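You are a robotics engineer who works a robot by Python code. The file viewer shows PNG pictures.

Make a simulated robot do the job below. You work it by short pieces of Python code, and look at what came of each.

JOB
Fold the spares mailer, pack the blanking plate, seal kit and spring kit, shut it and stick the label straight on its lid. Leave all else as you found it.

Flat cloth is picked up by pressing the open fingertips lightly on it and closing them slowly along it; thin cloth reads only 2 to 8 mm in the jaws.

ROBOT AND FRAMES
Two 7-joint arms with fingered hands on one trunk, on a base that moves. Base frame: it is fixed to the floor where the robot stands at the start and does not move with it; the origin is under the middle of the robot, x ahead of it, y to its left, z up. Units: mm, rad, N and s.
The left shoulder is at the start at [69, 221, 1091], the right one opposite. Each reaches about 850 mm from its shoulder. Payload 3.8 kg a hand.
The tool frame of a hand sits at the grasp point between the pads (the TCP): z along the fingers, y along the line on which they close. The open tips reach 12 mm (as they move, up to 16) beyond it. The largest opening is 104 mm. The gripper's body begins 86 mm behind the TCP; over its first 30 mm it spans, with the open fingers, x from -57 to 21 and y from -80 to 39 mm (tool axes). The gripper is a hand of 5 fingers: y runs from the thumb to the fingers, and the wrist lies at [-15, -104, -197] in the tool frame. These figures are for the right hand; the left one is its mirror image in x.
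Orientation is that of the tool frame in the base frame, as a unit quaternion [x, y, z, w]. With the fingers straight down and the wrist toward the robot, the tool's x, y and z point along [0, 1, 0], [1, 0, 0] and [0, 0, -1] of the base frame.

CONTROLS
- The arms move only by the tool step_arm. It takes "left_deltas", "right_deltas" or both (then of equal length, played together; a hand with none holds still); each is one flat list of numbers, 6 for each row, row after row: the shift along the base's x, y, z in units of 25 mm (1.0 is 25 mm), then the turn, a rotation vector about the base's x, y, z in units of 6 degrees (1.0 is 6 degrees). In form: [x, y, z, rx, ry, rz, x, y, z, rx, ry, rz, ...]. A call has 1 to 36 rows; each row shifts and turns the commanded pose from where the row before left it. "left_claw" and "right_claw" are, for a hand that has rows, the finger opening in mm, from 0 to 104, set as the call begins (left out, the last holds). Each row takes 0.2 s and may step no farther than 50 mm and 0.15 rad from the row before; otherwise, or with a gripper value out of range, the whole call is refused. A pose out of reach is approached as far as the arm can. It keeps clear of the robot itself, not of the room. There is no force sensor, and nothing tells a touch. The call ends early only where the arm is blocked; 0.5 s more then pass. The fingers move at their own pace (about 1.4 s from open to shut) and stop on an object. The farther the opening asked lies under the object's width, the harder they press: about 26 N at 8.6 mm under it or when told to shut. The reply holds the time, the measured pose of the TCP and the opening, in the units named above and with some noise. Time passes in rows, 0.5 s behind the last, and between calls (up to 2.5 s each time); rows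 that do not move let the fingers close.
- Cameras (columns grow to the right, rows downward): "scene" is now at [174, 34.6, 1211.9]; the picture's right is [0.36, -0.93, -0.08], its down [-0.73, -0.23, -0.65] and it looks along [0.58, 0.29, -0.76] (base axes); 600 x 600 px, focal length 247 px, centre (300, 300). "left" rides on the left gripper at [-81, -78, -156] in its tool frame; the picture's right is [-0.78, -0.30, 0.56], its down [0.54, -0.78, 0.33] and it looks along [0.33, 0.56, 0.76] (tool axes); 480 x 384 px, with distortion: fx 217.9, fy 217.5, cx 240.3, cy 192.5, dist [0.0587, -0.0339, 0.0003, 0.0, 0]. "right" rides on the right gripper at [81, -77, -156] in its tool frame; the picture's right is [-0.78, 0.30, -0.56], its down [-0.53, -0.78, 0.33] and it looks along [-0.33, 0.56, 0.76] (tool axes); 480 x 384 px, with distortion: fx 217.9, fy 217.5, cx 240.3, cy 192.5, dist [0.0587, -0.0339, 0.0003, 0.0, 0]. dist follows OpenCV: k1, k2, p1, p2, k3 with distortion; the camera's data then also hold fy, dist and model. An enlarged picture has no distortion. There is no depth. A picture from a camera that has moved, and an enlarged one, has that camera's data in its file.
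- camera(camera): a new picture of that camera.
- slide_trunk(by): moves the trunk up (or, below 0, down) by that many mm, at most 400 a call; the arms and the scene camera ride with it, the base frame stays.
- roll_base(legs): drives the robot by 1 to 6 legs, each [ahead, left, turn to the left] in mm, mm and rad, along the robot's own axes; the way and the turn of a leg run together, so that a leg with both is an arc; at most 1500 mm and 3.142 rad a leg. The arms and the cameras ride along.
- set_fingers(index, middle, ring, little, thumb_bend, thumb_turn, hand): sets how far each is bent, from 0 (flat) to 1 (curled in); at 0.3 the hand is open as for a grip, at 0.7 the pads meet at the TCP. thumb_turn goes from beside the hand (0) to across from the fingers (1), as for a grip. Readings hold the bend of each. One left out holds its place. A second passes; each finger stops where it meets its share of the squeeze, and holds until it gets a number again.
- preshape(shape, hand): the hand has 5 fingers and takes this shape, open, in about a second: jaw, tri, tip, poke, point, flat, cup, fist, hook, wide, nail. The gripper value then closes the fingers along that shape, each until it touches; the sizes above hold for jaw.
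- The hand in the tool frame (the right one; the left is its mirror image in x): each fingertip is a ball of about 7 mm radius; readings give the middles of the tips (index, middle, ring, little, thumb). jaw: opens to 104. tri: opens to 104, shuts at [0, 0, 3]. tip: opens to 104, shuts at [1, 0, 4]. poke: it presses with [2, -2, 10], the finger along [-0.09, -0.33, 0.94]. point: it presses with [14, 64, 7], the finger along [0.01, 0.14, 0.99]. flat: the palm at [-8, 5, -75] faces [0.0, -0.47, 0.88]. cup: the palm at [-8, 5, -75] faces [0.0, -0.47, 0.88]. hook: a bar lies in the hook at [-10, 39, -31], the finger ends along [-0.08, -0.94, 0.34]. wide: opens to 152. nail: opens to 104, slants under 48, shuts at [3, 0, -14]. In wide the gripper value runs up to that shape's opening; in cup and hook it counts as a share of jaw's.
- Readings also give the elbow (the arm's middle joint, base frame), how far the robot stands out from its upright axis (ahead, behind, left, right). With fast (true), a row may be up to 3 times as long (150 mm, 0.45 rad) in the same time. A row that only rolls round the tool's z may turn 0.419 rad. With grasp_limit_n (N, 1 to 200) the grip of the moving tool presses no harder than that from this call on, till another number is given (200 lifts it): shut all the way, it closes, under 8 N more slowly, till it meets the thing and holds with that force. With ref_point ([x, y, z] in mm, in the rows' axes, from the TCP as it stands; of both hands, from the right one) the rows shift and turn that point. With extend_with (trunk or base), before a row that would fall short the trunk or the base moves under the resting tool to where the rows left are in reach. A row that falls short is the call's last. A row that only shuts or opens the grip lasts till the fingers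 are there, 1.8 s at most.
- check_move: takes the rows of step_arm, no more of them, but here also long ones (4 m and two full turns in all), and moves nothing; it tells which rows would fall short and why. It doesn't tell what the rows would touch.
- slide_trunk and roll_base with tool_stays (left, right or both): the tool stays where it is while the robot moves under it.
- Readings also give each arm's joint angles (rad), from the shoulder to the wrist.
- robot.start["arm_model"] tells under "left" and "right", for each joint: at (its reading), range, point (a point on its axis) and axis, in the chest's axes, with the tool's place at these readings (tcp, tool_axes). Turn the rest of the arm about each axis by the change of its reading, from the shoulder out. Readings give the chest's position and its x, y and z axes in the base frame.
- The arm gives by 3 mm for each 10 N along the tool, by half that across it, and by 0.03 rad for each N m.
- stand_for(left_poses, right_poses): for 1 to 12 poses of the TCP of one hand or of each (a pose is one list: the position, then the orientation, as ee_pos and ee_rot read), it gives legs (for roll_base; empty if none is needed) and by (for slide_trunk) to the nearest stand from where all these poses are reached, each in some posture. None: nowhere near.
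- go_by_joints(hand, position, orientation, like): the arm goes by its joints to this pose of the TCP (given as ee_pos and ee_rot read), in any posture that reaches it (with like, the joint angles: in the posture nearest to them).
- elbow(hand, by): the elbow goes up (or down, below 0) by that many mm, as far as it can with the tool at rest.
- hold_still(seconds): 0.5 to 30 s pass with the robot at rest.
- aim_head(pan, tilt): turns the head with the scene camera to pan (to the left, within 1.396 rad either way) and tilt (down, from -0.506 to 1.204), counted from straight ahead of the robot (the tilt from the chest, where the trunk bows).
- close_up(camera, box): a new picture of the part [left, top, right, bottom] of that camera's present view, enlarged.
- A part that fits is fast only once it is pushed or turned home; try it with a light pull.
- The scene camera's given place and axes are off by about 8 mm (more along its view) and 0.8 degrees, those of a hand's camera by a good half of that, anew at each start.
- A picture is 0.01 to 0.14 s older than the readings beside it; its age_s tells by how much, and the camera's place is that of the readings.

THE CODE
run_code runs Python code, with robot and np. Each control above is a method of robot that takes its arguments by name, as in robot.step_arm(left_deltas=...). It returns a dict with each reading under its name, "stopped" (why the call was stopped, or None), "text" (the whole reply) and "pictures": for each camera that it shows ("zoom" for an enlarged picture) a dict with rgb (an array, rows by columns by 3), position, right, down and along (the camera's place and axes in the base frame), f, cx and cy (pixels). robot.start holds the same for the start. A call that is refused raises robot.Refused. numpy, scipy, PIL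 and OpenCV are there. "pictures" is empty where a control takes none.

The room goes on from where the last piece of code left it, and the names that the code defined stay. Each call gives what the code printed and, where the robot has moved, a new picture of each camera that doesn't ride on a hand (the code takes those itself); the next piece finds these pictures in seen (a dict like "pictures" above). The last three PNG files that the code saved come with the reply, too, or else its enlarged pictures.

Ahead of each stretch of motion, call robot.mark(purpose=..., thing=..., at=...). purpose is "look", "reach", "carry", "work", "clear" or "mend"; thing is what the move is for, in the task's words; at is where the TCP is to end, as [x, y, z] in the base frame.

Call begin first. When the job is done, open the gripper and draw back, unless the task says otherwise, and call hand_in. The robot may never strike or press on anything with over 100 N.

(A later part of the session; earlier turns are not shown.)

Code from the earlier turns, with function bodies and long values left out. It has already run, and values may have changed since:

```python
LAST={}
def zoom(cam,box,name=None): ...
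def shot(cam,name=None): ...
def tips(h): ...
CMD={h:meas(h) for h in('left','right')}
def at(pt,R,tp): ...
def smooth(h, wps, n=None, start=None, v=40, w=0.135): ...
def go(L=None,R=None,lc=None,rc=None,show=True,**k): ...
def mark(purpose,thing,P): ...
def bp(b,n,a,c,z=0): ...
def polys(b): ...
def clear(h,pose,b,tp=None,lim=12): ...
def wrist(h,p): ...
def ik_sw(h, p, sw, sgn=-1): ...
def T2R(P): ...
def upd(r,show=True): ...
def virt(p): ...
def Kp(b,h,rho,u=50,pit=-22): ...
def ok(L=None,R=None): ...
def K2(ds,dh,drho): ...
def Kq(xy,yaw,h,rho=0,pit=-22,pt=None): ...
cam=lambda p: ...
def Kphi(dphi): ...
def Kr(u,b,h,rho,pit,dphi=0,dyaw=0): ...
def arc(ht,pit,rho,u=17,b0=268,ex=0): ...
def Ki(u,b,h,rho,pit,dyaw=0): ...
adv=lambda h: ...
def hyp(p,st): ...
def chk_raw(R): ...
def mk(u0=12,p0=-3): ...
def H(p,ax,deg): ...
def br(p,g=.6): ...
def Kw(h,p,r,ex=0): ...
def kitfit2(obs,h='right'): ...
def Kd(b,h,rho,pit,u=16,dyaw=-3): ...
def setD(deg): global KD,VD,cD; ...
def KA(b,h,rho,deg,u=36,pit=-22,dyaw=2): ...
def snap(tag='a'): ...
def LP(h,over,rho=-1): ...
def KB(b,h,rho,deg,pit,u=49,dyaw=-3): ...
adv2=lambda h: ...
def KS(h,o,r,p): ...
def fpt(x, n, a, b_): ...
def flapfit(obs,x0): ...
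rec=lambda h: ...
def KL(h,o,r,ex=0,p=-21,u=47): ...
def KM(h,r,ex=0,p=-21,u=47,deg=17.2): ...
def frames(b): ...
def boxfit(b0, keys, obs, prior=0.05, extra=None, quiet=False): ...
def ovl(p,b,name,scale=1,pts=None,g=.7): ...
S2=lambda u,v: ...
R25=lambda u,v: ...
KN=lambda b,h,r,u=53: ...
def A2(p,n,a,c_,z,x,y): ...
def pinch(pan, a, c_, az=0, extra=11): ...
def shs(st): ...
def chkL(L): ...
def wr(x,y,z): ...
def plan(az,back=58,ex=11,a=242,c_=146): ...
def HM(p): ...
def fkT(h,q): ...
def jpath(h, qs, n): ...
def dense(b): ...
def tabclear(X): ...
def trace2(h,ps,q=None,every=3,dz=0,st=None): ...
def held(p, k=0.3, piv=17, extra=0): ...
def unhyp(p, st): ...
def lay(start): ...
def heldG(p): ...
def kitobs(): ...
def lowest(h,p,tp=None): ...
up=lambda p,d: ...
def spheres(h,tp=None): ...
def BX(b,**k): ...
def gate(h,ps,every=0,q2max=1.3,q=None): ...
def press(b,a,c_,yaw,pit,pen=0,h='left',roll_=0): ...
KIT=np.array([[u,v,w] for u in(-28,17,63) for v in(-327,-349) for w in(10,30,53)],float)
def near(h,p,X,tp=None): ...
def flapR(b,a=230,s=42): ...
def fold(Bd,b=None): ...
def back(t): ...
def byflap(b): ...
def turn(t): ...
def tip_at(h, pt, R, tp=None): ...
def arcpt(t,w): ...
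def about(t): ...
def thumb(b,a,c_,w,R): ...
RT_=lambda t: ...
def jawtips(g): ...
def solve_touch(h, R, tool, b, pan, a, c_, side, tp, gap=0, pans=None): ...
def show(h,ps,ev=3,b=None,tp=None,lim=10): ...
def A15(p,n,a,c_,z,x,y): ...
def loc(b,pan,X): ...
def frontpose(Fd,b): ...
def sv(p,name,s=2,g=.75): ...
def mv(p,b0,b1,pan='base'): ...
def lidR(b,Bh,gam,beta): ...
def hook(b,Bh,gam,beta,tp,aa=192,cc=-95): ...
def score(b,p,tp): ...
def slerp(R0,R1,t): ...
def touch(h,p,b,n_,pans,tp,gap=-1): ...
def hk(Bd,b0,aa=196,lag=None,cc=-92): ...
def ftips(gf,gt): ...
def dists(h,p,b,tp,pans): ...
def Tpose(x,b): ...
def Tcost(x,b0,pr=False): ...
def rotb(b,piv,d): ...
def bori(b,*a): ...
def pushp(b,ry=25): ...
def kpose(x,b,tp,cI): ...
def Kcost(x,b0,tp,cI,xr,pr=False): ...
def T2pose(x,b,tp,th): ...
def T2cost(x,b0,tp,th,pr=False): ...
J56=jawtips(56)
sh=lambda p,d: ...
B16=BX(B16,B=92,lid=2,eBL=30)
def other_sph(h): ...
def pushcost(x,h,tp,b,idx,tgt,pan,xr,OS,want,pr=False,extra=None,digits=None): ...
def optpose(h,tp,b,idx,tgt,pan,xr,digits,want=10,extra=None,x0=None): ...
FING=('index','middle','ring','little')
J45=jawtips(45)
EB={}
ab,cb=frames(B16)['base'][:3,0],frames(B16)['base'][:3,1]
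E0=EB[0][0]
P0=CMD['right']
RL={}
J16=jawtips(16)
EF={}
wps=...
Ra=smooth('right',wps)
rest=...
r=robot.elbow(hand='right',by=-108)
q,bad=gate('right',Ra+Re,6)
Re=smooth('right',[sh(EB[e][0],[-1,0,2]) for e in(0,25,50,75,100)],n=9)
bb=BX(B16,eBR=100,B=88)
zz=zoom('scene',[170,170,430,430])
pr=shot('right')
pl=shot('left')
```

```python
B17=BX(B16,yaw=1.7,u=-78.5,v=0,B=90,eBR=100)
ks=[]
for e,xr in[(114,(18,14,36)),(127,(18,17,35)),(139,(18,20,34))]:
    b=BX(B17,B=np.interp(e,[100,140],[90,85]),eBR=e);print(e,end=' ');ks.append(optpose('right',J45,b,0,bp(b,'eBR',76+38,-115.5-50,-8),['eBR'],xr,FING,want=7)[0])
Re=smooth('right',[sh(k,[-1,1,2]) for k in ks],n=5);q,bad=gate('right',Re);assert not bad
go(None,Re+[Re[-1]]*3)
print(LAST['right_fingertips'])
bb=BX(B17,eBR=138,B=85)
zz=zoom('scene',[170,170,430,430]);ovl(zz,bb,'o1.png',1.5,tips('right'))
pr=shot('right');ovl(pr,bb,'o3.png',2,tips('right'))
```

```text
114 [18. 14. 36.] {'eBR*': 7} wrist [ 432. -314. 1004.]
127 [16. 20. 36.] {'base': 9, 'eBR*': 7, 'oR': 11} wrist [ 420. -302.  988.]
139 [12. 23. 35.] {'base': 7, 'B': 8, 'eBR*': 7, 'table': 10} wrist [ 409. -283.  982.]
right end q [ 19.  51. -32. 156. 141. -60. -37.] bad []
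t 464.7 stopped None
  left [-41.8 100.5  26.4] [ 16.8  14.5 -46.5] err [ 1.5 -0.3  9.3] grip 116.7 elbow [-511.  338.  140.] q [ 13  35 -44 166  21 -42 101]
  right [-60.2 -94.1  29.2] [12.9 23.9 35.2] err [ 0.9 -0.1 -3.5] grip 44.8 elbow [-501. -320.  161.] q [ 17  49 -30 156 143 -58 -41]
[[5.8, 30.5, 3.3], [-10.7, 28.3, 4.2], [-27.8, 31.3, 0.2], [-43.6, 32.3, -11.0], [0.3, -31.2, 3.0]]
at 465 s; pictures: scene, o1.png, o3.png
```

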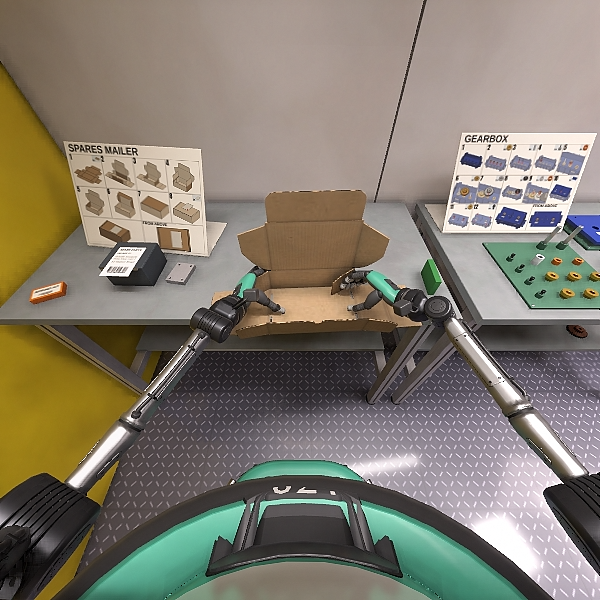

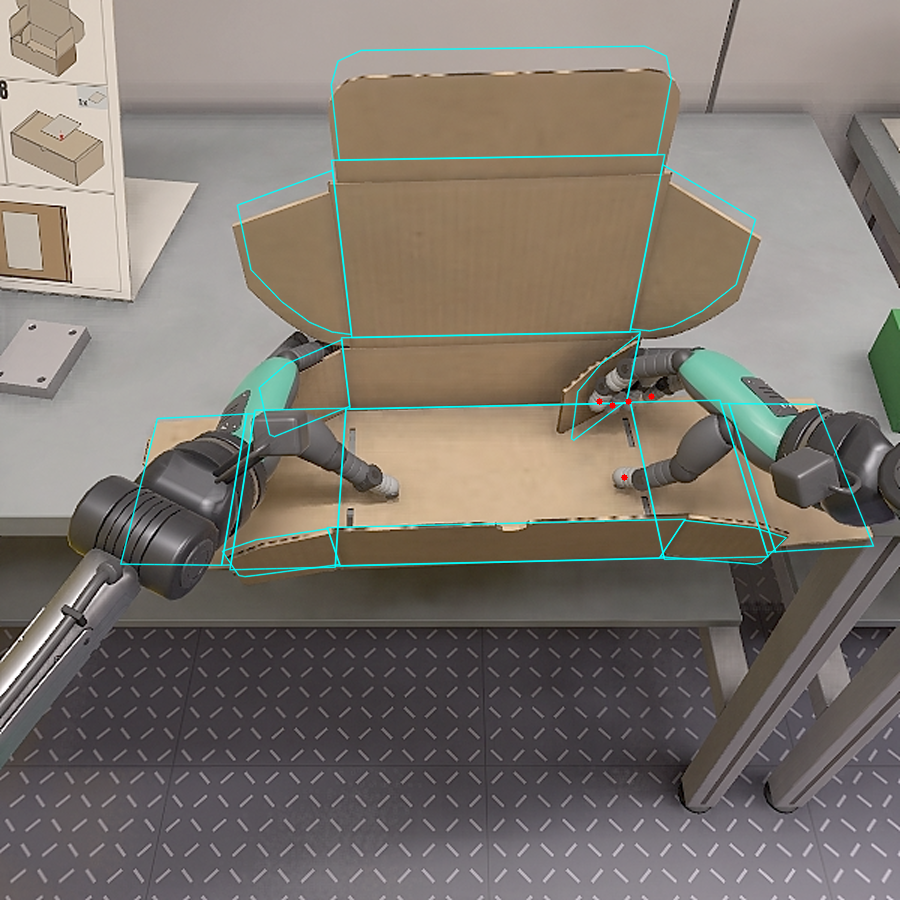

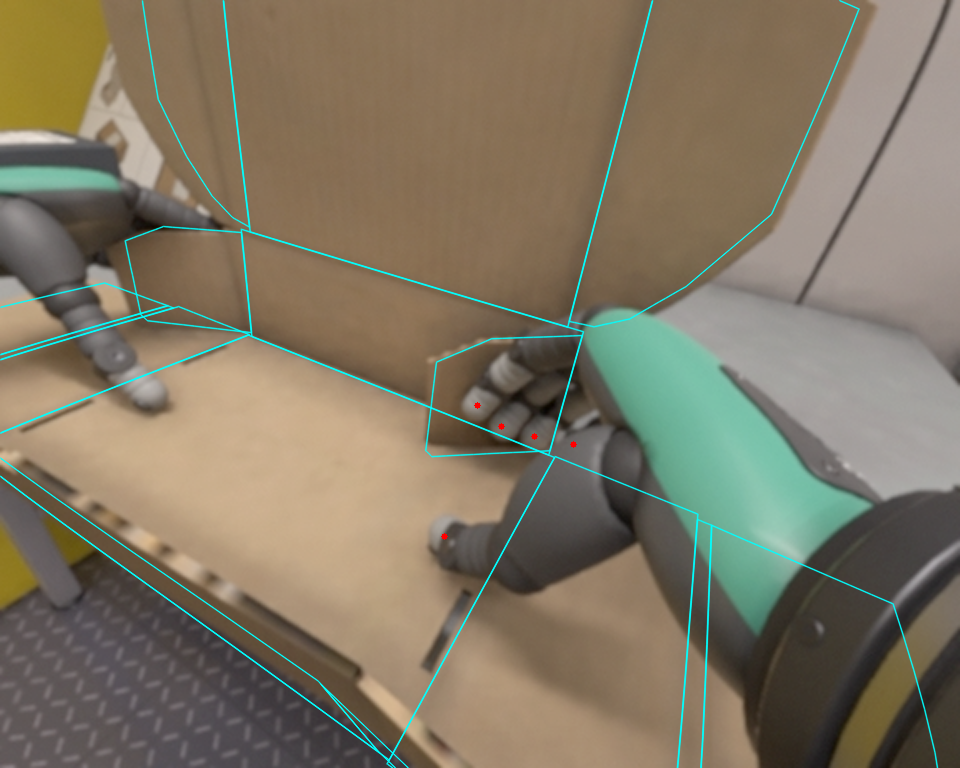

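```python
B17=BX(B17,yaw=2.3,u=-78,B=92,eBR=85,F=78)
J10=jawtips(10);EF={}
for e,Fd,xr in[(-6,78,(0,36,20)),(20,90,(6,33,22)),(50,90,(14,29,24)),(80,86,(26,24,26)),(105,78,(36,20,26)),(125,73,(44,17,26)),(143,70,(50,15,26))]:
    b=BX(B17,F=Fd,eFR=e);p=at(bp(b,'eFR',-76-32,-115.5-47,-8.5),bori(b,*xr),J10[0]);p=touch('right',p,b,frames(b)['eFR'][:3,2],['eFR'],J10,gap=-.5);EF[e]=(p,b)
    print(e,p[0].round(),clear('right',p,b,J10,9),loc(b,'eFR',J10@p[1].T+p[0]).round()[:2].tolist(),T2R(wrist('right',p)).round())
ab,cb=frames(B17)['base'][:3,0],frames(B17)['base'][:3,1];F0=EF[-6][0]
k1=EB[100][0];k2=sh(EB[75][0],[-12,-18,4])
R1=smooth('right',[sh(k1,[-3,0,2]),k2])
R2=smooth('right',[(k2[0]+[-25,-42,12],slerp(k2[1],F0[1],.4)),(F0[0]-cb*46+ab*5+[0,0,10],slerp(k2[1],F0[1],.9)),sh(F0,-ab*20-cb*28+[0,0,4]),sh(F0,-ab*10-cb*2)],start=k2)
for p in R1+R2: print(p[0].round(),clear('right',p,B17,J45,12),clear('right',p,B17,J10,12),near('right',p,KIT,J45)[1])
Re=smooth('right',[v[0] for v in EF.values()],n=13,start=R2[-1])
q,bad=gate('right',R1+R2+Re,5);ok(None,R1+R2+Re)
```

```text
-6 [-191. -172.   21.] {'eFR': ('middle', -0.6)} [[-108.0, -162.0, -22.0], [-103.0, -178.0, -18.0]] [ 212. -290.  955.]
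20 [-151. -175.   28.] {'eFR': ('index', -0.6)} [[-108.0, -163.0, -11.0], [-103.0, -179.0, -11.0]] [ 269. -318.  969.]
50 [-127. -165.   29.] {'eFR': ('index', -0.5)} [[-108.0, -163.0, -10.0], [-102.0, -177.0, -16.0]] [ 321. -334.  980.]
80 [-113. -145.   32.] {'eFR': ('index', -0.5)} [[-108.0, -162.0, -8.0], [-100.0, -173.0, -19.0]] [ 380. -340.  995.]
105 [-114. -125.   39.] {'eBR': ('ring', 2.3), 'eFR': ('indextip', -0.5)} [[-108.0, -162.0, -8.0], [-99.0, -169.0, -21.0]] [ 415. -330. 1013.]
125 [-121. -110.   42.] {'eBR': ('little', -3.1), 'eFR': ('indextip', -0.5)} [[-108.0, -163.0, -8.0], [-98.0, -165.0, -21.0]] [ 438. -317. 1024.]
143 [-131.  -98.   41.] {'eBR': ('little', 2.3), 'eFR': ('indextip', -0.8)} [[-108.0, -162.0, -8.0], [-97.0, -162.0, -20.0]] [ 450. -304. 1028.]
[ -62. -110.   39.] {'B': ('middle', 10.9), 'dR': ('middle', -0.9), 'eBR': ('middle', -8.4)} {'dR': ('middle', 4.9), 'eBR': ('middle', -8.7)} 113.0
[ -65. -133.   40.] {'dR': ('index', -1.5), 'eBR': ('indextip', -8.4)} {'dR': ('index', 3.8), 'eBR': ('indextip', -5.8)} 93.4
[ -73. -165.   38.] {} {} 67.5
[ -82. -192.   48.] {} {} 61.6
[ -99. -207.   50.] {} {} 65.8
[-131. -214.   45.] {} {} 83.4
[-171. -217.   34.] {} {'eFR': ('indextip', 11.2)} 118.6
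[-207. -207.   27.] {'eFR': ('index', 10.9)} {} 159.2
[-201. -174.   21.] {'eFR': ('middle', -1.5)} {'eFR': ('middle', 9.2)} 170.7
   0 [ 25.  56. -33. 153. 141. -72. -29.] elbow [-487. -338.  176.] wd [488.]
   5 [-28.  73.  -2. 189. 139. -40. -33.] elbow [-610. -385.  201.] wd [412.]
   10 [-28.  97. -35. 196. 203.   9. -94.] elbow [-597. -425.  243.] wd [396.]
   15 [ 25.  98. -65. 167. 208. -41. -84.] elbow [-509. -423.  248.] wd [461.]
   20 [ 57.  87. -82. 151. 197. -84. -78.] elbow [-448. -400.  250.] wd [493.]
   21 [ 61.  84. -85. 149. 195. -91. -79.] elbow [-439. -394.  249.] wd [497.]
right end q [ 61.  84. -85. 149. 195. -91. -79.] bad []
check 22 rows: every row is in reach
right fingertips at the last pose, as now bent (base frame): [[578.0, -142.0, 895.0], [593.0, -146.0, 887.0], [610.0, -149.0, 884.0], [628.0, -154.0, 888.0], [564.0, -198.0, 876.0]]
at 465 s; pictures: scene
```

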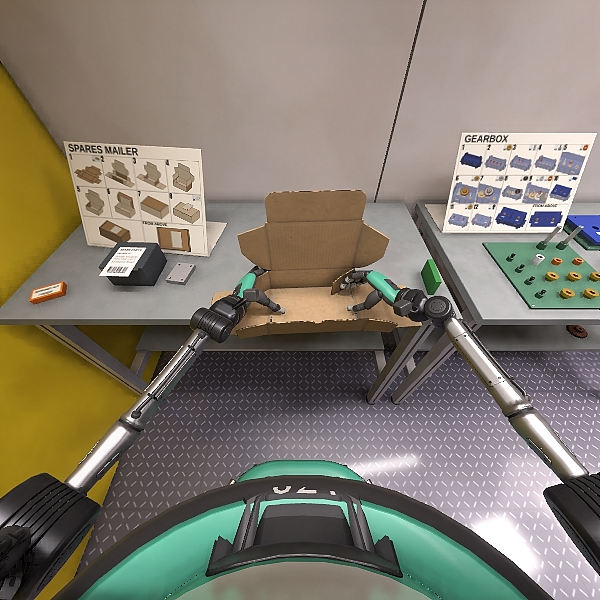

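```python
P0=CMD['right'];k1=sh(P0,[-4,-38,6]);k2=sh(P0,[-14,-80,12])
R2=smooth('right',[k1,k2,(np.array([-105,-205,46.]),slerp(k2[1],F0[1],.4)),(F0[0]-cb*46+ab*5+[0,0,10],slerp(k2[1],F0[1],.9)),sh(F0,-ab*20-cb*28+[0,0,4]),sh(F0,-ab*10-cb*2+[0,0,2])],n=11)
for p in R2: print(p[0].round(),clear('right',p,B17,J10,10),near('right',p,KIT,J45)[1])
q,bad=gate('right',R2+Re,5);assert not bad;ok(None,R2+Re)
mark('reach','spares mailer, front-right ear',R2[-1][0])
go(None,R2,rc=10)
print(LAST['right_fingertips'])
zz=zoom('scene',[170,170,430,430]);ovl(zz,B17,'o1.png',1.5,tips('right'))
pr=shot('right');ovl(pr,B17,'o3.png',2,tips('right'))
```

```text
[ -63. -119.   37.] {'eBR': ('index', -9.0)} 108.0
[ -67. -144.   41.] {'eBR': ('indextip', 5.9)} 89.4
[ -73. -169.   44.] {} 72.6
[ -83. -187.   45.] {} 67.8
[ -98. -201.   46.] {} 70.7
[-117. -209.   45.] {} 78.3
[-142. -214.   41.] {} 94.4
[-169. -217.   35.] {} 117.3
[-193. -215.   29.] {} 142.6
[-210. -198.   25.] {} 166.2
[-201. -174.   23.] {'eFR': ('middle', 9.2)} 170.8
   0 [ 17.  54. -27. 156. 147. -63. -42.] elbow [-507. -335.  169.] wd [483.]
   5 [-21.  66.  -1. 182. 153. -46. -54.] elbow [-598. -370.  186.] wd [428.]
   10 [-60.  42.   3. 208. 129. -18. -68.] elbow [-705. -310.  186.] wd [365.]
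   15 [-13.  57.  -7. 178. 149. -61. -65.] elbow [-581. -346.  168.] wd [438.]
   20 [ 22.  61. -26. 156. 158. -99. -69.] elbow [-497. -351.  182.] wd [482.]
   23 [  37.   58.  -38.  149.  158. -118.  -73.] elbow [-462. -343.  189.] wd [497.]
right end q [  37.   58.  -38.  149.  158. -118.  -73.] bad []
check 24 rows: every row is in reach
right fingertips at the last pose, as now bent (base frame): [[578.0, -142.0, 895.0], [593.0, -146.0, 887.0], [610.0, -149.0, 884.0], [628.0, -154.0, 888.0], [564.0, -199.0, 876.0]]
t 467.4 stopped None
  left [-41.8 100.5  26.3] [ 16.9  14.7 -46.2] err [ 1.5 -0.3  9.2] grip 116.6 elbow [-511.  338.  140.] q [ 13  35 -44 166  21 -42 101]
  right [-200.5 -174.4   19.4] [ 1.3 37.3 20.7] err [ 0.6 -0.4 -3.8] grip 11.3 elbow [-708. -296.  179.] q [-61  36   5 206 154 -20 -97]
[[6.5, 12.3, 3.8], [-10.6, 12.5, 4.1], [-28.0, 12.6, 1.1], [-42.0, 15.4, -11.7], [0.1, -12.7, 3.3]]
at 467 s; pictures: scene, o1.png, o3.png
```

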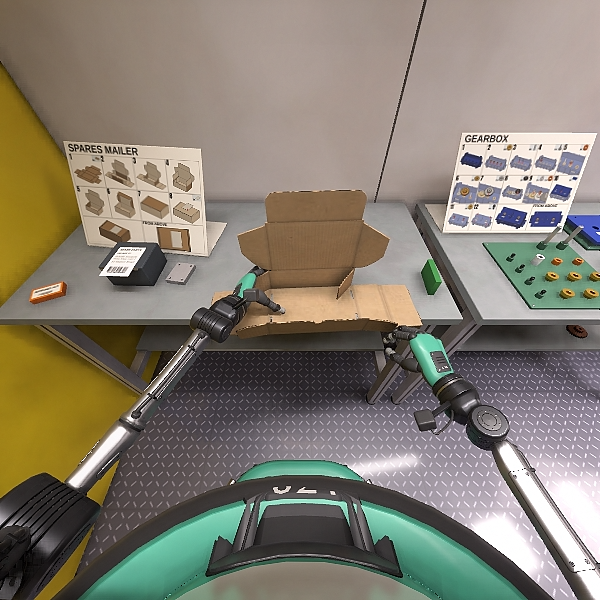

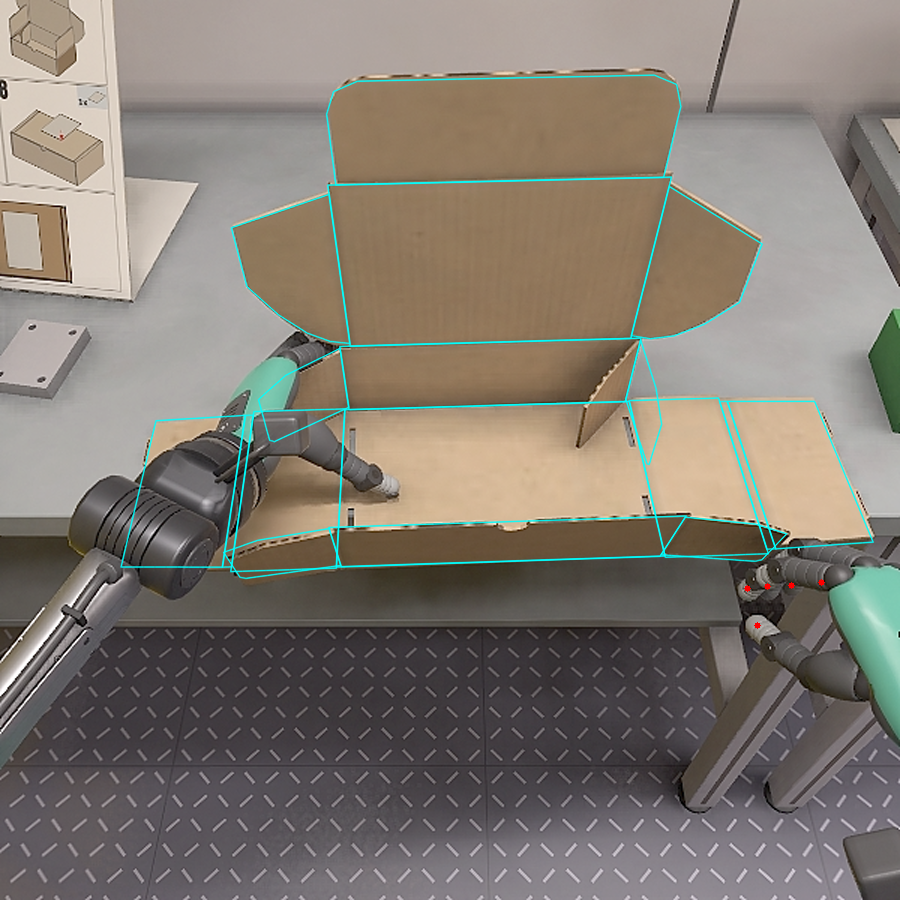

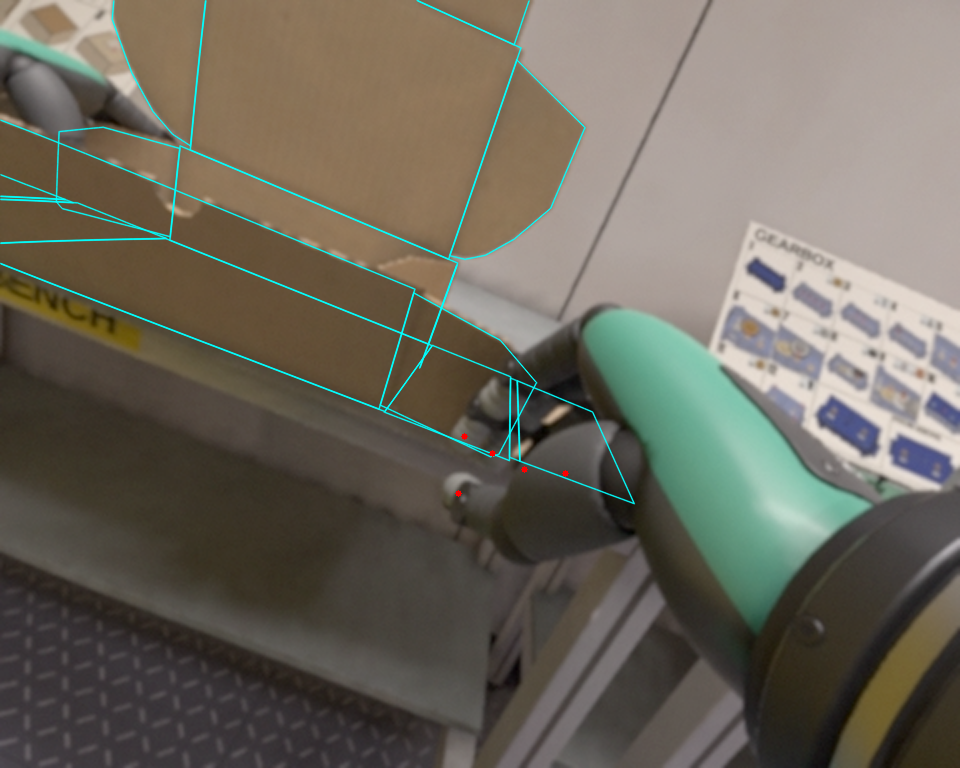

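```python
Re=smooth('right',[sh(EF[e][0],[-.5,.5,3]) for e in(-6,20,50,80,105)]+[(EF[105][0][0]*.7+EF[125][0][0]*.3+[0,0,2],slerp(EF[105][0][1],EF[125][0][1],.3))],n=11)
q,bad=gate('right',Re);assert not bad
mark('work','spares mailer, front-right ear',Re[-1][0])
go(None,Re)
bb=BX(B17,eBR=135,eFR=111,F=80)
zz=zoom('scene',[170,170,430,430]);ovl(zz,bb,'o1.png',1.5,tips('right'))
pr=shot('right');ovl(pr,bb,'o3.png',2,tips('right'))
```

```text
right end q [  24.   62.  -29.  156.  159. -100.  -69.] bad []
t 470.1 stopped None
  left [-41.6 100.2  26.2] [ 17.   14.8 -46.3] err [ 1.7 -0.6  9.1] grip 115.9 elbow [-511.  337.  141.] q [ 13  35 -44 166  21 -42 101]
  right [-113.9 -120.3   38.3] [39.6 20.3 26.8] err [ 2.5  0.3 -3.7] grip 11.4 elbow [-492. -350.  181.] q [  22   61  -27  156  161 -100  -71]
at 470 s; pictures: scene, o1.png, o3.png
```

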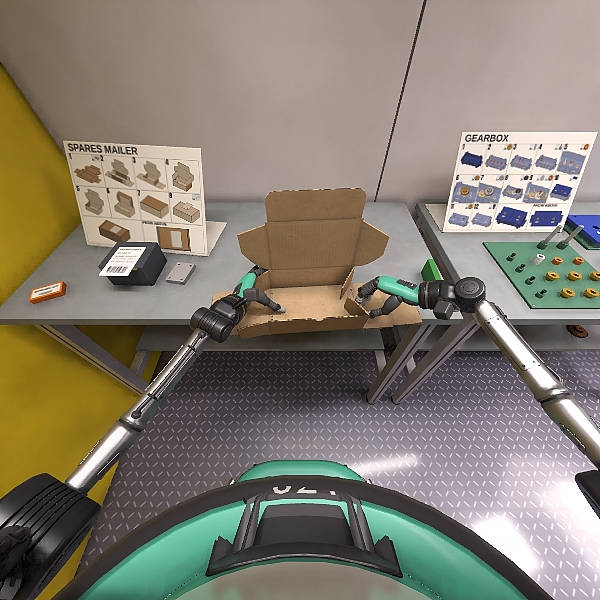

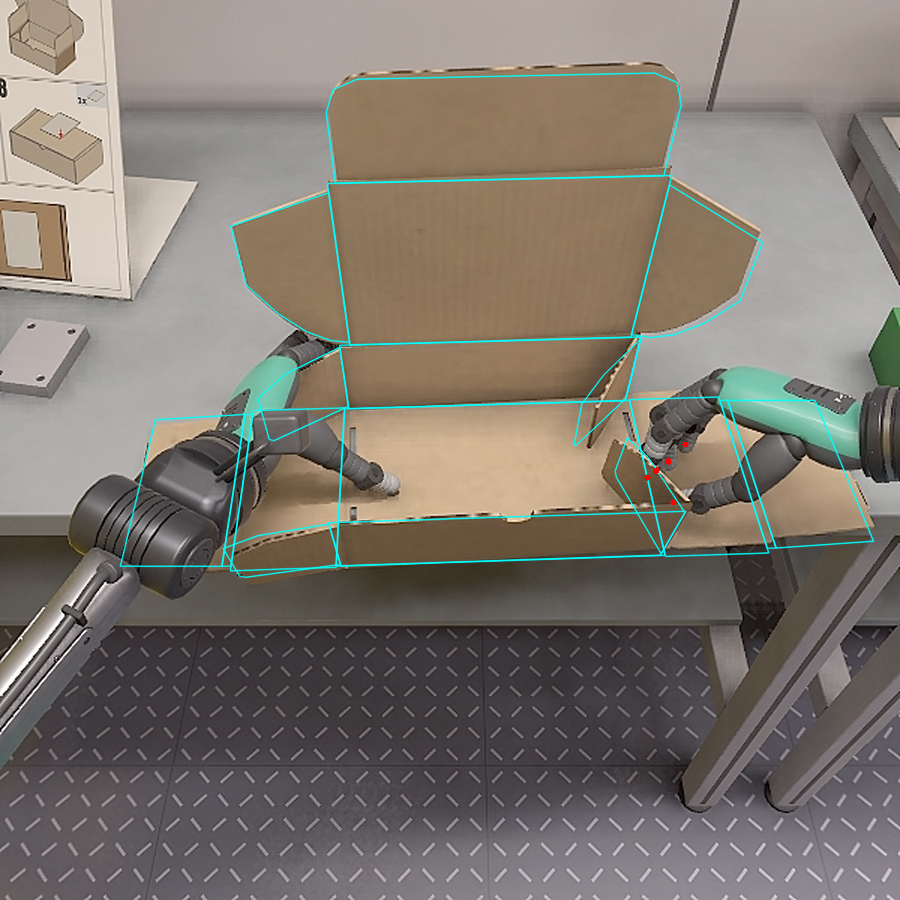

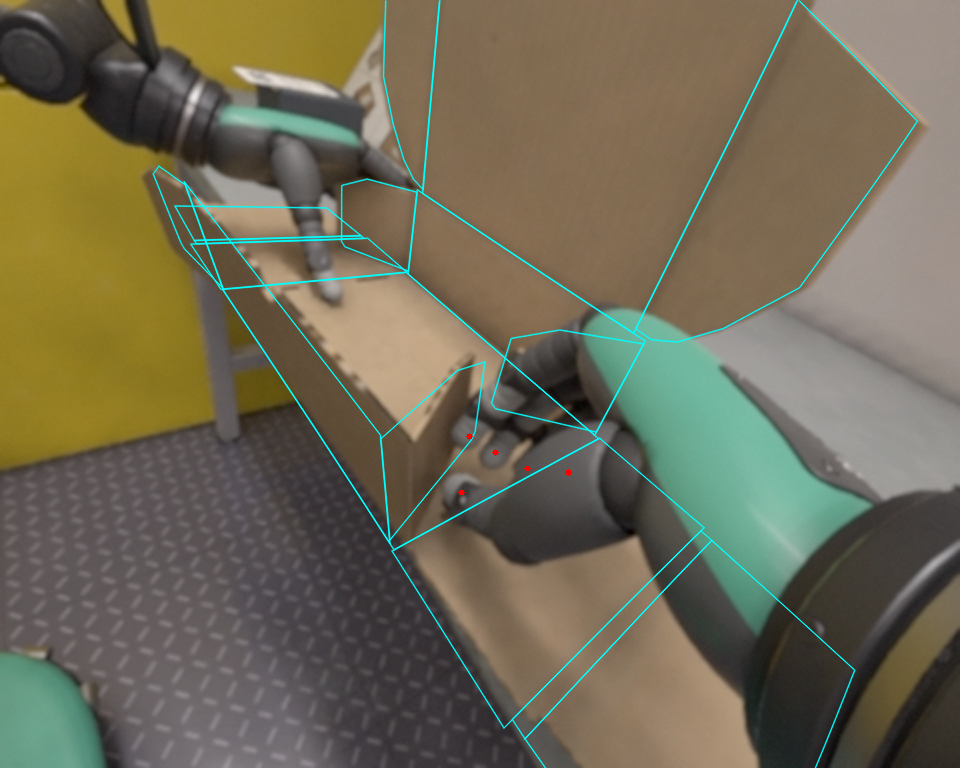

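```python
B18=BX(B17,yaw=3.5,u=-76,v=0,eBR=110,eFR=80,F=80)
Ro=smooth('right',[sh(EF[125][0],[0,1,3])],n=3)
HR2=tip_at('right',bp(B18,'oR',-14,-160,0)*[1,1,0]+[0,0,10],bori(B18,10,2,2),J10)
Rb=smooth('right',[sh(EF[105][0],[0,-4,3]),(HR2[0]+[-8,8,20],slerp(EF[105][0][1],HR2[1],.6)),up(HR2,4)],start=Ro[-1])+[up(HR2,-3),up(HR2,-7)]
for p in Rb: print(p[0].round(),clear('right',p,B18,J10,10))
print((J10@HR2[1].T+HR2[0]).round())
q,bad=gate('right',Ro+Rb,4);assert not bad;ok(None,Ro+Rb)
go(None,Ro+[Ro[-1]]*3,show=False)
mark('reach','spares mailer, right side wall (hold down)',HR2[0])
go(None,Rb)
zz=zoom('scene',[170,170,430,430]);ovl(zz,B18,'o1.png',1.5,tips('right'))
pr=shot('right');ovl(pr,B18,'o3.png',2,tips('right'));print(tips('right').round())
```

```text
[-116. -127.   43.] {'eFR': ('middletip', -6.6)}
[-109. -136.   41.] {'eFR': ('indextip', -6.6)}
[-102. -143.   39.] {'eFR': ('index', -7.6)}
[ -96. -149.   36.] {'eFR': ('index', -1.1)}
[ -91. -153.   33.] {'eFR': ('index', 4.4)}
[ -87. -157.   26.] {'eFR': ('index', 10.0)}
[ -84. -160.   18.] {'oR': ('middletip', 4.2), 'table': ('middletip', 6.7)}
[ -84. -160.   11.] {'oR': ('middletip', -2.9), 'sR': ('ringtip', 5.8), 'table': ('middletip', -0.3)}
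[ -84. -160.    7.] {'oR': ('middletip', -6.9), 'sR': ('ringtip', 3.6), 'iR': ('littletip', 9.0), 'table': ('middletip', -4.3)}
[[ -74. -151.   11.]
 [ -70. -168.   10.]
 [ -65. -183.   13.]
 [ -61. -198.   26.]
 [ -97. -163.   11.]]
   0 [  26.   62.  -30.  156.  159. -104.  -68.] elbow [-487. -353.  184.] wd [483.]
   4 [ 20.  67. -28. 164. 148. -91. -54.] elbow [-502. -365.  188.] wd [466.]
   8 [ 27.  68. -43. 180.  70. -97.  21.] elbow [-488. -365.  193.] wd [432.]
   11 [  28.   63.  -48.  178.   50. -103.   32.] elbow [-483. -351.  184.] wd [437.]
right end q [  28.   63.  -48.  178.   50. -103.   32.] bad []
check 12 rows: every row is in reach
right fingertips at the last pose, as now bent (base frame): [[647.0, -202.0, 850.0], [655.0, -217.0, 849.0], [665.0, -231.0, 853.0], [674.0, -244.0, 864.0], [628.0, -221.0, 849.0]]
t 473.7 stopped None
  left [-42.4  99.3  26.8] [ 16.6  14.8 -46.2] err [ 0.9 -1.5  9.7] grip 114.7 elbow [-512.  339.  140.] q [ 14  35 -44 165  21 -42 101]
  right [ -82.1 -159.1   16.9] [13.   3.8  2.6] err [2.2 0.9 9.9] grip 7.4 elbow [-487. -341.  178.] q [  26   60  -42  179   49 -102   29]
[[ -72. -151.   15.]
 [ -67. -166.   13.]
 [ -63. -183.   15.]
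 [ -58. -197.   28.]
 [ -95. -160.   13.]]
at 474 s; pictures: scene, o1.png, o3.png
```

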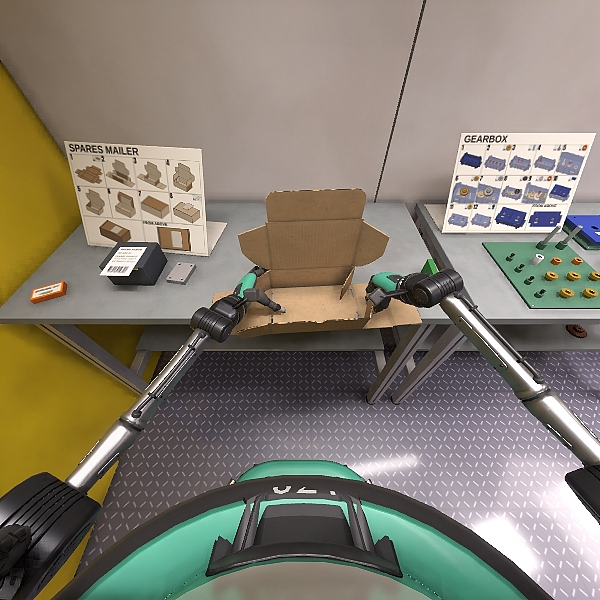

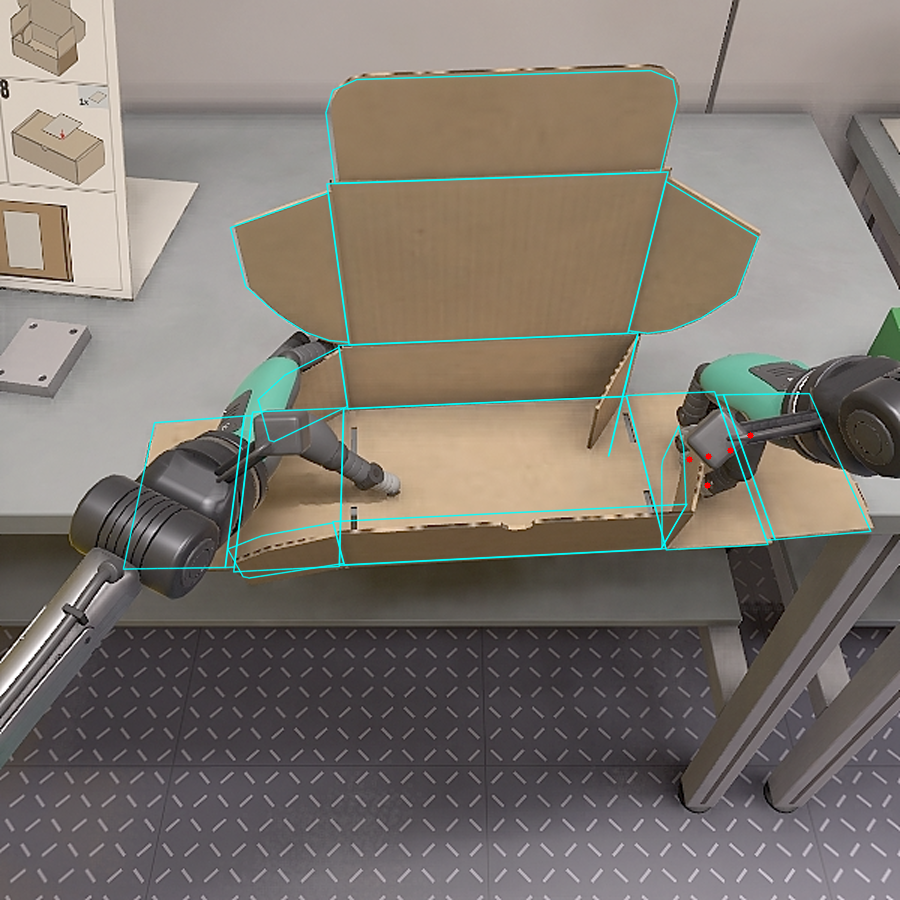

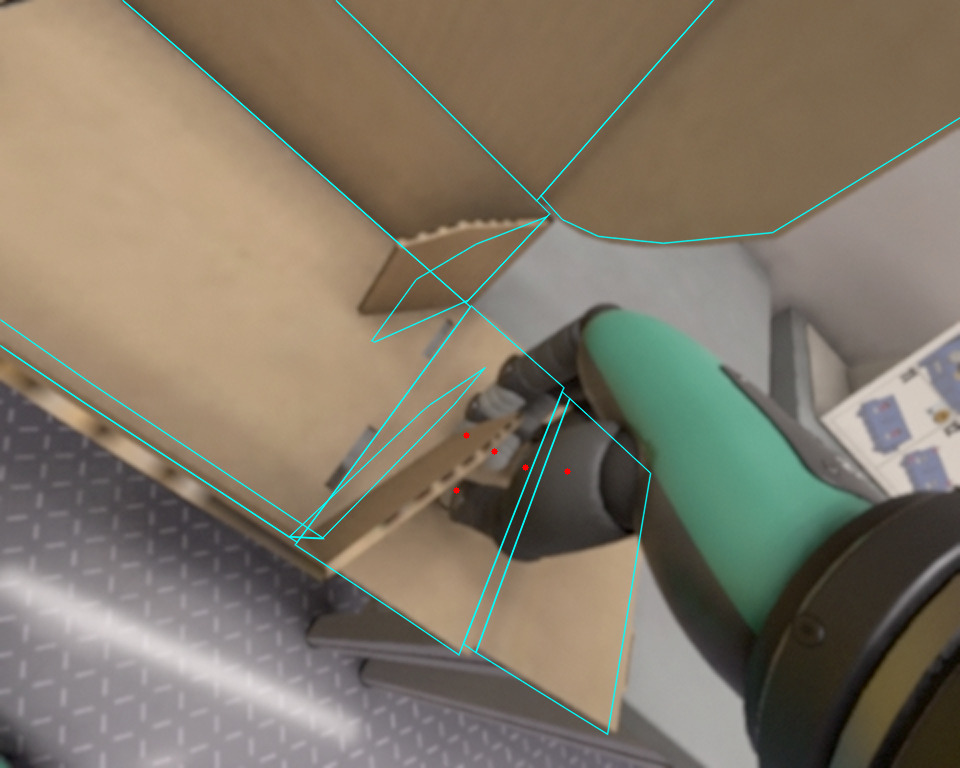

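```python
ab,cb=frames(B18)['base'][:3,0],frames(B18)['base'][:3,1]
L0=CMD['left'];d=ab*25-cb*6
TL2=sh(L0,d+[0,0,-1])
Lp=[sh(L0,[0,0,9]),sh(L0,d*.45+[0,0,12]),sh(L0,d*.95+[0,0,11]),sh(L0,d+[0,0,4]),TL2]
q,bad=gate('left',Lp);assert not bad
mark('work','spares mailer, back wall',TL2[0])
go(Lp,None)
print(LAST['left_fingertips'],tips('left').round())
bb=BX(B18,B=77,eBR=85,eFR=58,F=73)
zz=zoom('scene',[170,170,430,430]);ovl(zz,bb,'o1.png',1.5,tips('right'))
pr=shot('right');ovl(pr,bb,'o3.png',2,tips('right'))
pl=shot('left');ovl(pl,bb,'o2.png',2,tips('left'))
```

```text
left end q [ 23.  33. -48. 153.  26. -39. 100.] bad []
t 475.1 stopped None
  left [-15.6  99.9  29.1] [ 16.7  15.3 -45.6] err [ 2.4  3.5 13. ] grip 109.9 elbow [-484.  338.  148.] q [ 24  34 -48 156  22 -41 102]
  right [ -81.5 -157.7   16.7] [13.   3.7  2.3] err [2.8 2.3 9.7] grip 8.5 elbow [-489. -343.  178.] q [  26   60  -43  179   49 -102   29]
[[-4.2, 67.4, -1.2], [11.4, 71.8, 1.0], [29.6, 69.9, -4.2], [45.6, 63.0, -22.6], [-1.5, -56.8, 2.0]] [[ 46. 116.  51.]
 [ 51. 127.  40.]
 [ 47. 143.  30.]
 [ 33. 165.  30.]
 [-67.  82.  14.]]
at 475 s; pictures: scene, o1.png, o3.png, o2.png
```

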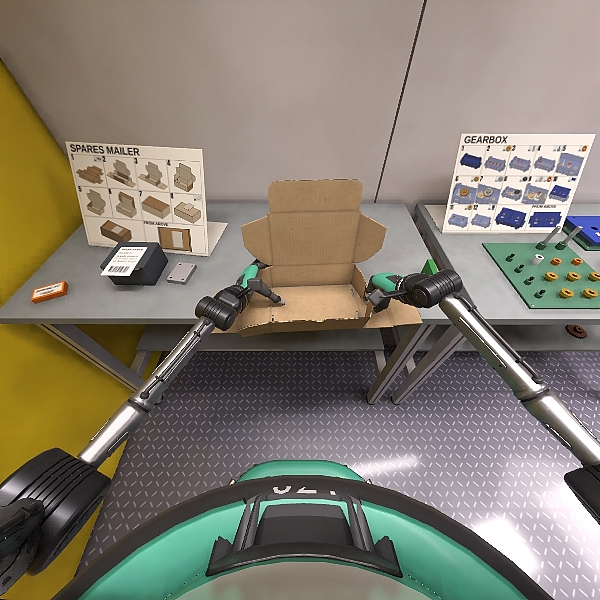

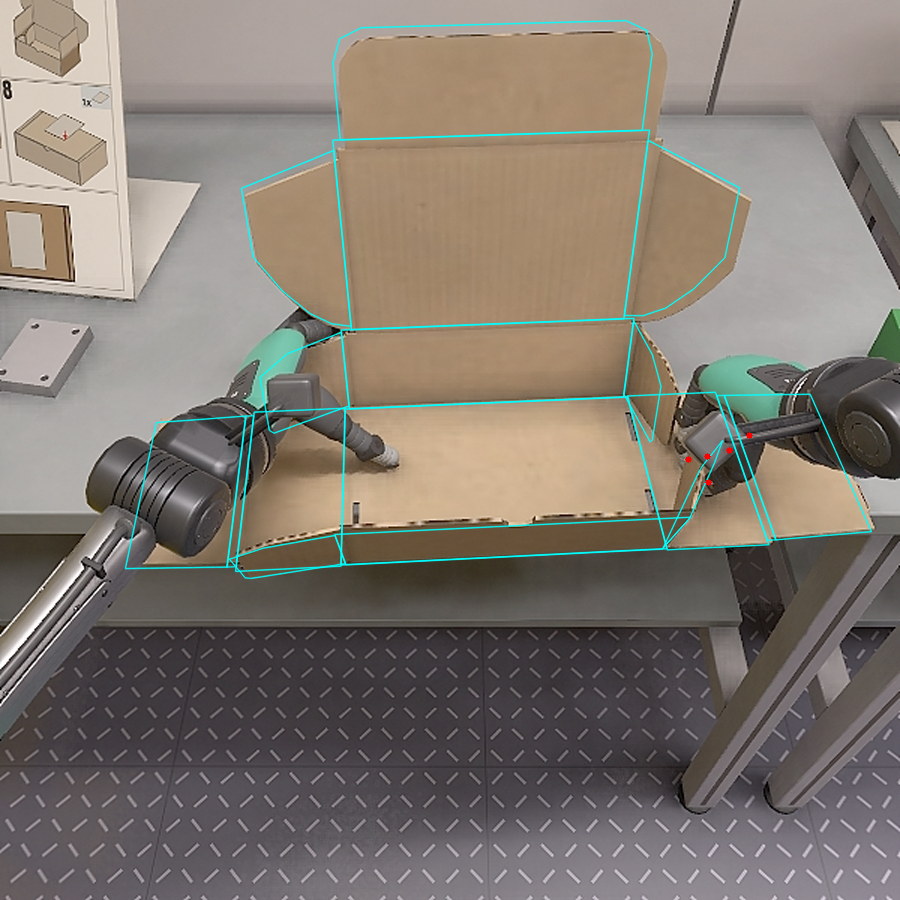

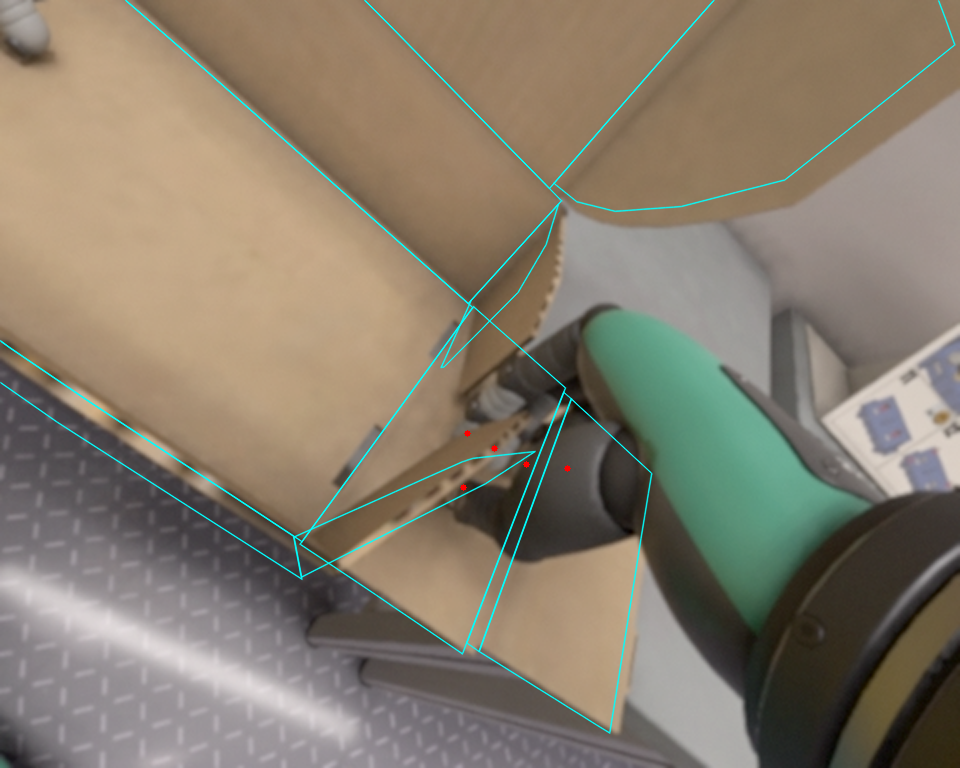

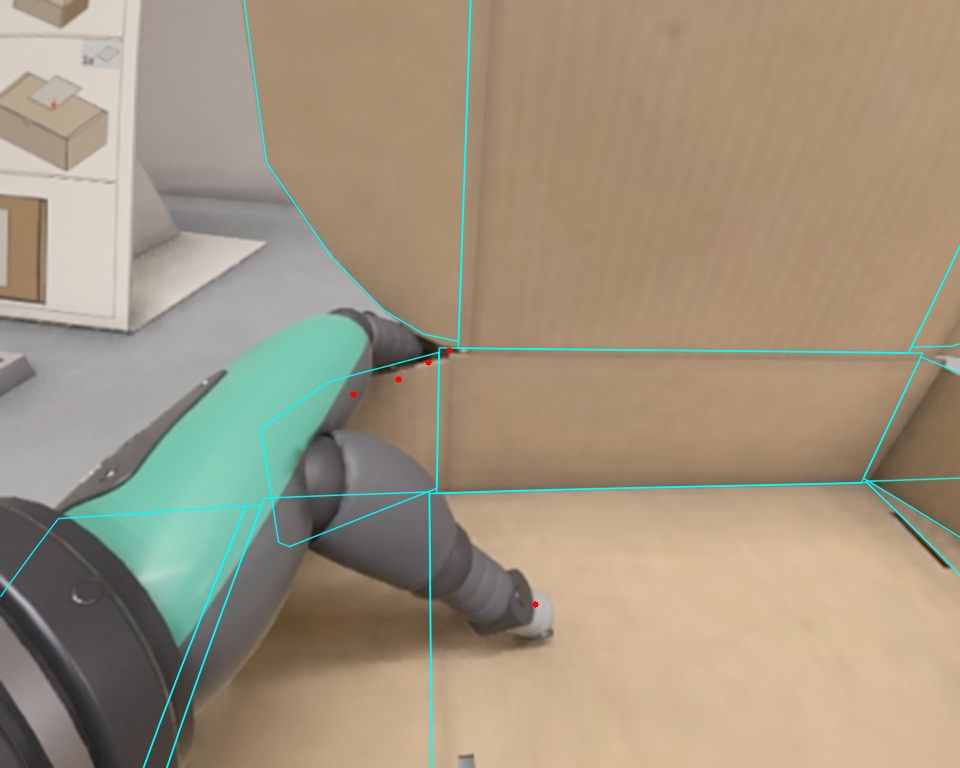

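```python
o=[]
A15(zz,'iL',-70,274,0,126,567);A15(zz,'iR',-70,-274,0,874,529)
A15(zz,'lid',299,107.5,0,336,149);A15(zz,'lid',299,-107.5,0,659,139);A15(zz,'dR',268,-173.5,0,750,202);A15(zz,'dR',216,-173.5,0,735,269);A15(zz,'dL',268,173.5,0,244,194);A15(zz,'dL',216,173.5,0,256,263)
A15(zz,'F',-151,0,0,519,520);A15(zz,'eFL',-133,186.5,0,237,555);A15(zz,'F',-151,115.5,0,339,527);A15(zz,'F',-151,-115.5,0,693,511)
A15(zz,'base',40,-112,0,631,426);A15(zz,'base',-40,-112,0,650,502);A15(zz,'oR',-77,-194.5,0,770,543);A15(zz,'eBR',83,-186.5,0,667,443)
A2(pl,'base',40,-112,0,920,540);A2(pl,'lid',151,107.5,0,468,351);A2(pl,'dL',216,173.5,0,267,163)
A2(pr,'base',40,-112,0,443,340);A2(pr,'base',-40,-112,0,358,456);A2(pr,'dR',216,-173.5,0,795,205);A2(pr,'iR',-70,-274,0,617,733);A2(pr,'F',-151,-115.5,0,338,570);A2(pr,'eBR',83,-186.5,0,461,398)
B19=boxfit(BX(B18,B=80,eBR=70,eFR=60,F=75),['u','v','yaw','F','B','lid','dR','dL','eBR','eFL'],o)
print(loc(B19,'base',polys(B19)['dR']).round())
print([bp(B19,k,a,c).round() for k,a,c in[('iR',-71.5,-235),('iR',-73,-205),('oR',-77,-190)]])
ovl(pr,B19,'o3.png',2)
```

```text
{'u': -74.3, 'v': -3.6, 'yaw': 3.5, 'F': 75.3, 'B': 83.8, 'lid': -1.1, 'dR': 27.7, 'dL': -1.2, 'eBR': 75.8, 'eFL': -7.1}
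res [3.3 1.  0.8 1.2 0.9 0.8 1.4 0.5 0.5 0.9 1.2 1.2 1.2 3.7 2.1 1.8 2.1 1.8 1.  0.7 1.3 3.  0.3 3.1 2.4]
[[  84. -107.   78.]
 [  78. -120.   81.]
 [  72. -135.   92.]
 [  66. -150.  113.]
 [  62. -166.  143.]
 [  68. -166.  194.]
 [ 102. -107.  214.]]
[array([-131., -243.,    1.]), array([-134., -213.,    1.]), array([-139., -198.,    1.])]
at 475 s; pictures: o3.png
```

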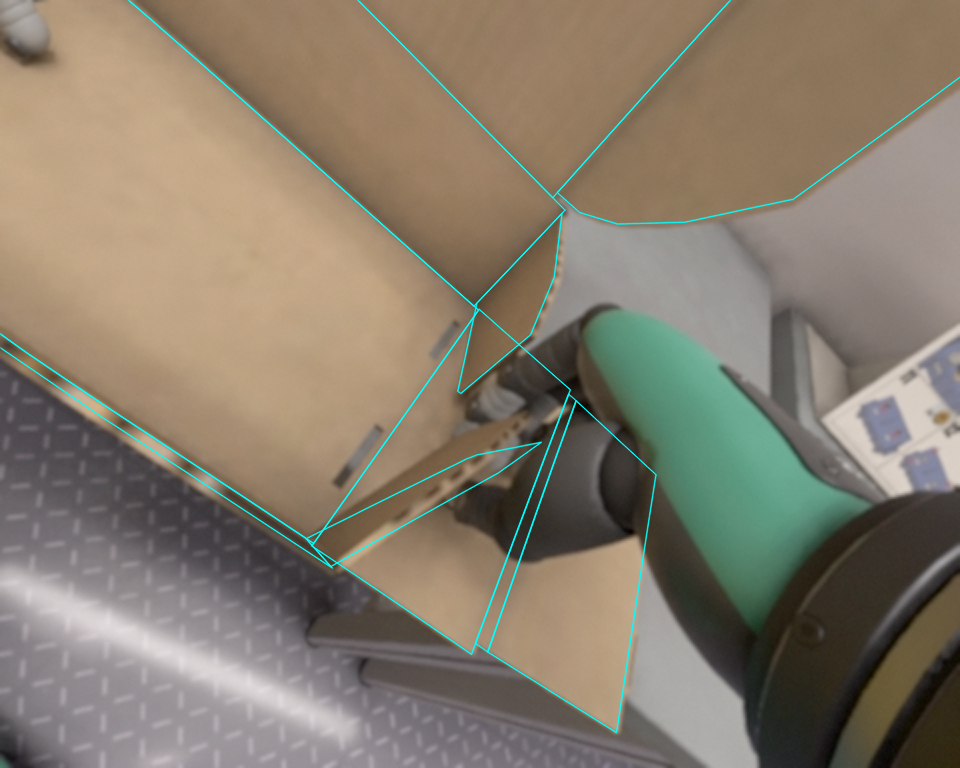

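```python
L0=CMD['left'];d=ab*14-cb*3
TL3=sh(L0,d)
Lp=[sh(L0,[0,0,10]),sh(L0,d*.8+[0,0,13]),sh(L0,d+[0,0,5]),TL3]
go(Lp,None)
print(LAST['left_fingertips'],tips('left').round())
bb=BX(B19,B=77.5,eBR=75)
zz=zoom('scene',[170,170,430,430]);ovl(zz,bb,'o1.png',1.5,tips('right'))
pr=shot('right');ovl(pr,bb,'o3.png',2,tips('right'))
print(loc(bb,'base',polys(bb)['dR']).round())
```

```text
t 476.4 stopped None
  left [-0.5 95.3 28.5] [ 16.4  15.3 -45.5] err [ 3.3  1.1 12.4] grip 110.9 elbow [-470.  331.  148.] q [ 29  32 -49 150  24 -40 100]
  right [ -81.3 -159.    15.8] [13.   4.   2.3] err [2.9 0.9 8.8] grip 8.5 elbow [-489. -343.  178.] q [  26   60  -42  179   49 -102   29]
[[-4.7, 68.4, -1.8], [11.4, 71.8, 1.0], [25.7, 69.3, -3.3], [45.9, 61.0, -21.8], [-1.5, -56.8, 2.0]] [[ 62. 112.  51.]
 [ 66. 123.  39.]
 [ 62. 135.  31.]
 [ 47. 159.  28.]
 [-52.  77.  13.]]
[[  93. -107.   76.]
 [  87. -120.   81.]
 [  82. -135.   92.]
 [  79. -150.  114.]
 [  78. -166.  144.]
 [  90. -166.  194.]
 [ 125. -107.  210.]]
at 476 s; pictures: scene, o1.png, o3.png
```

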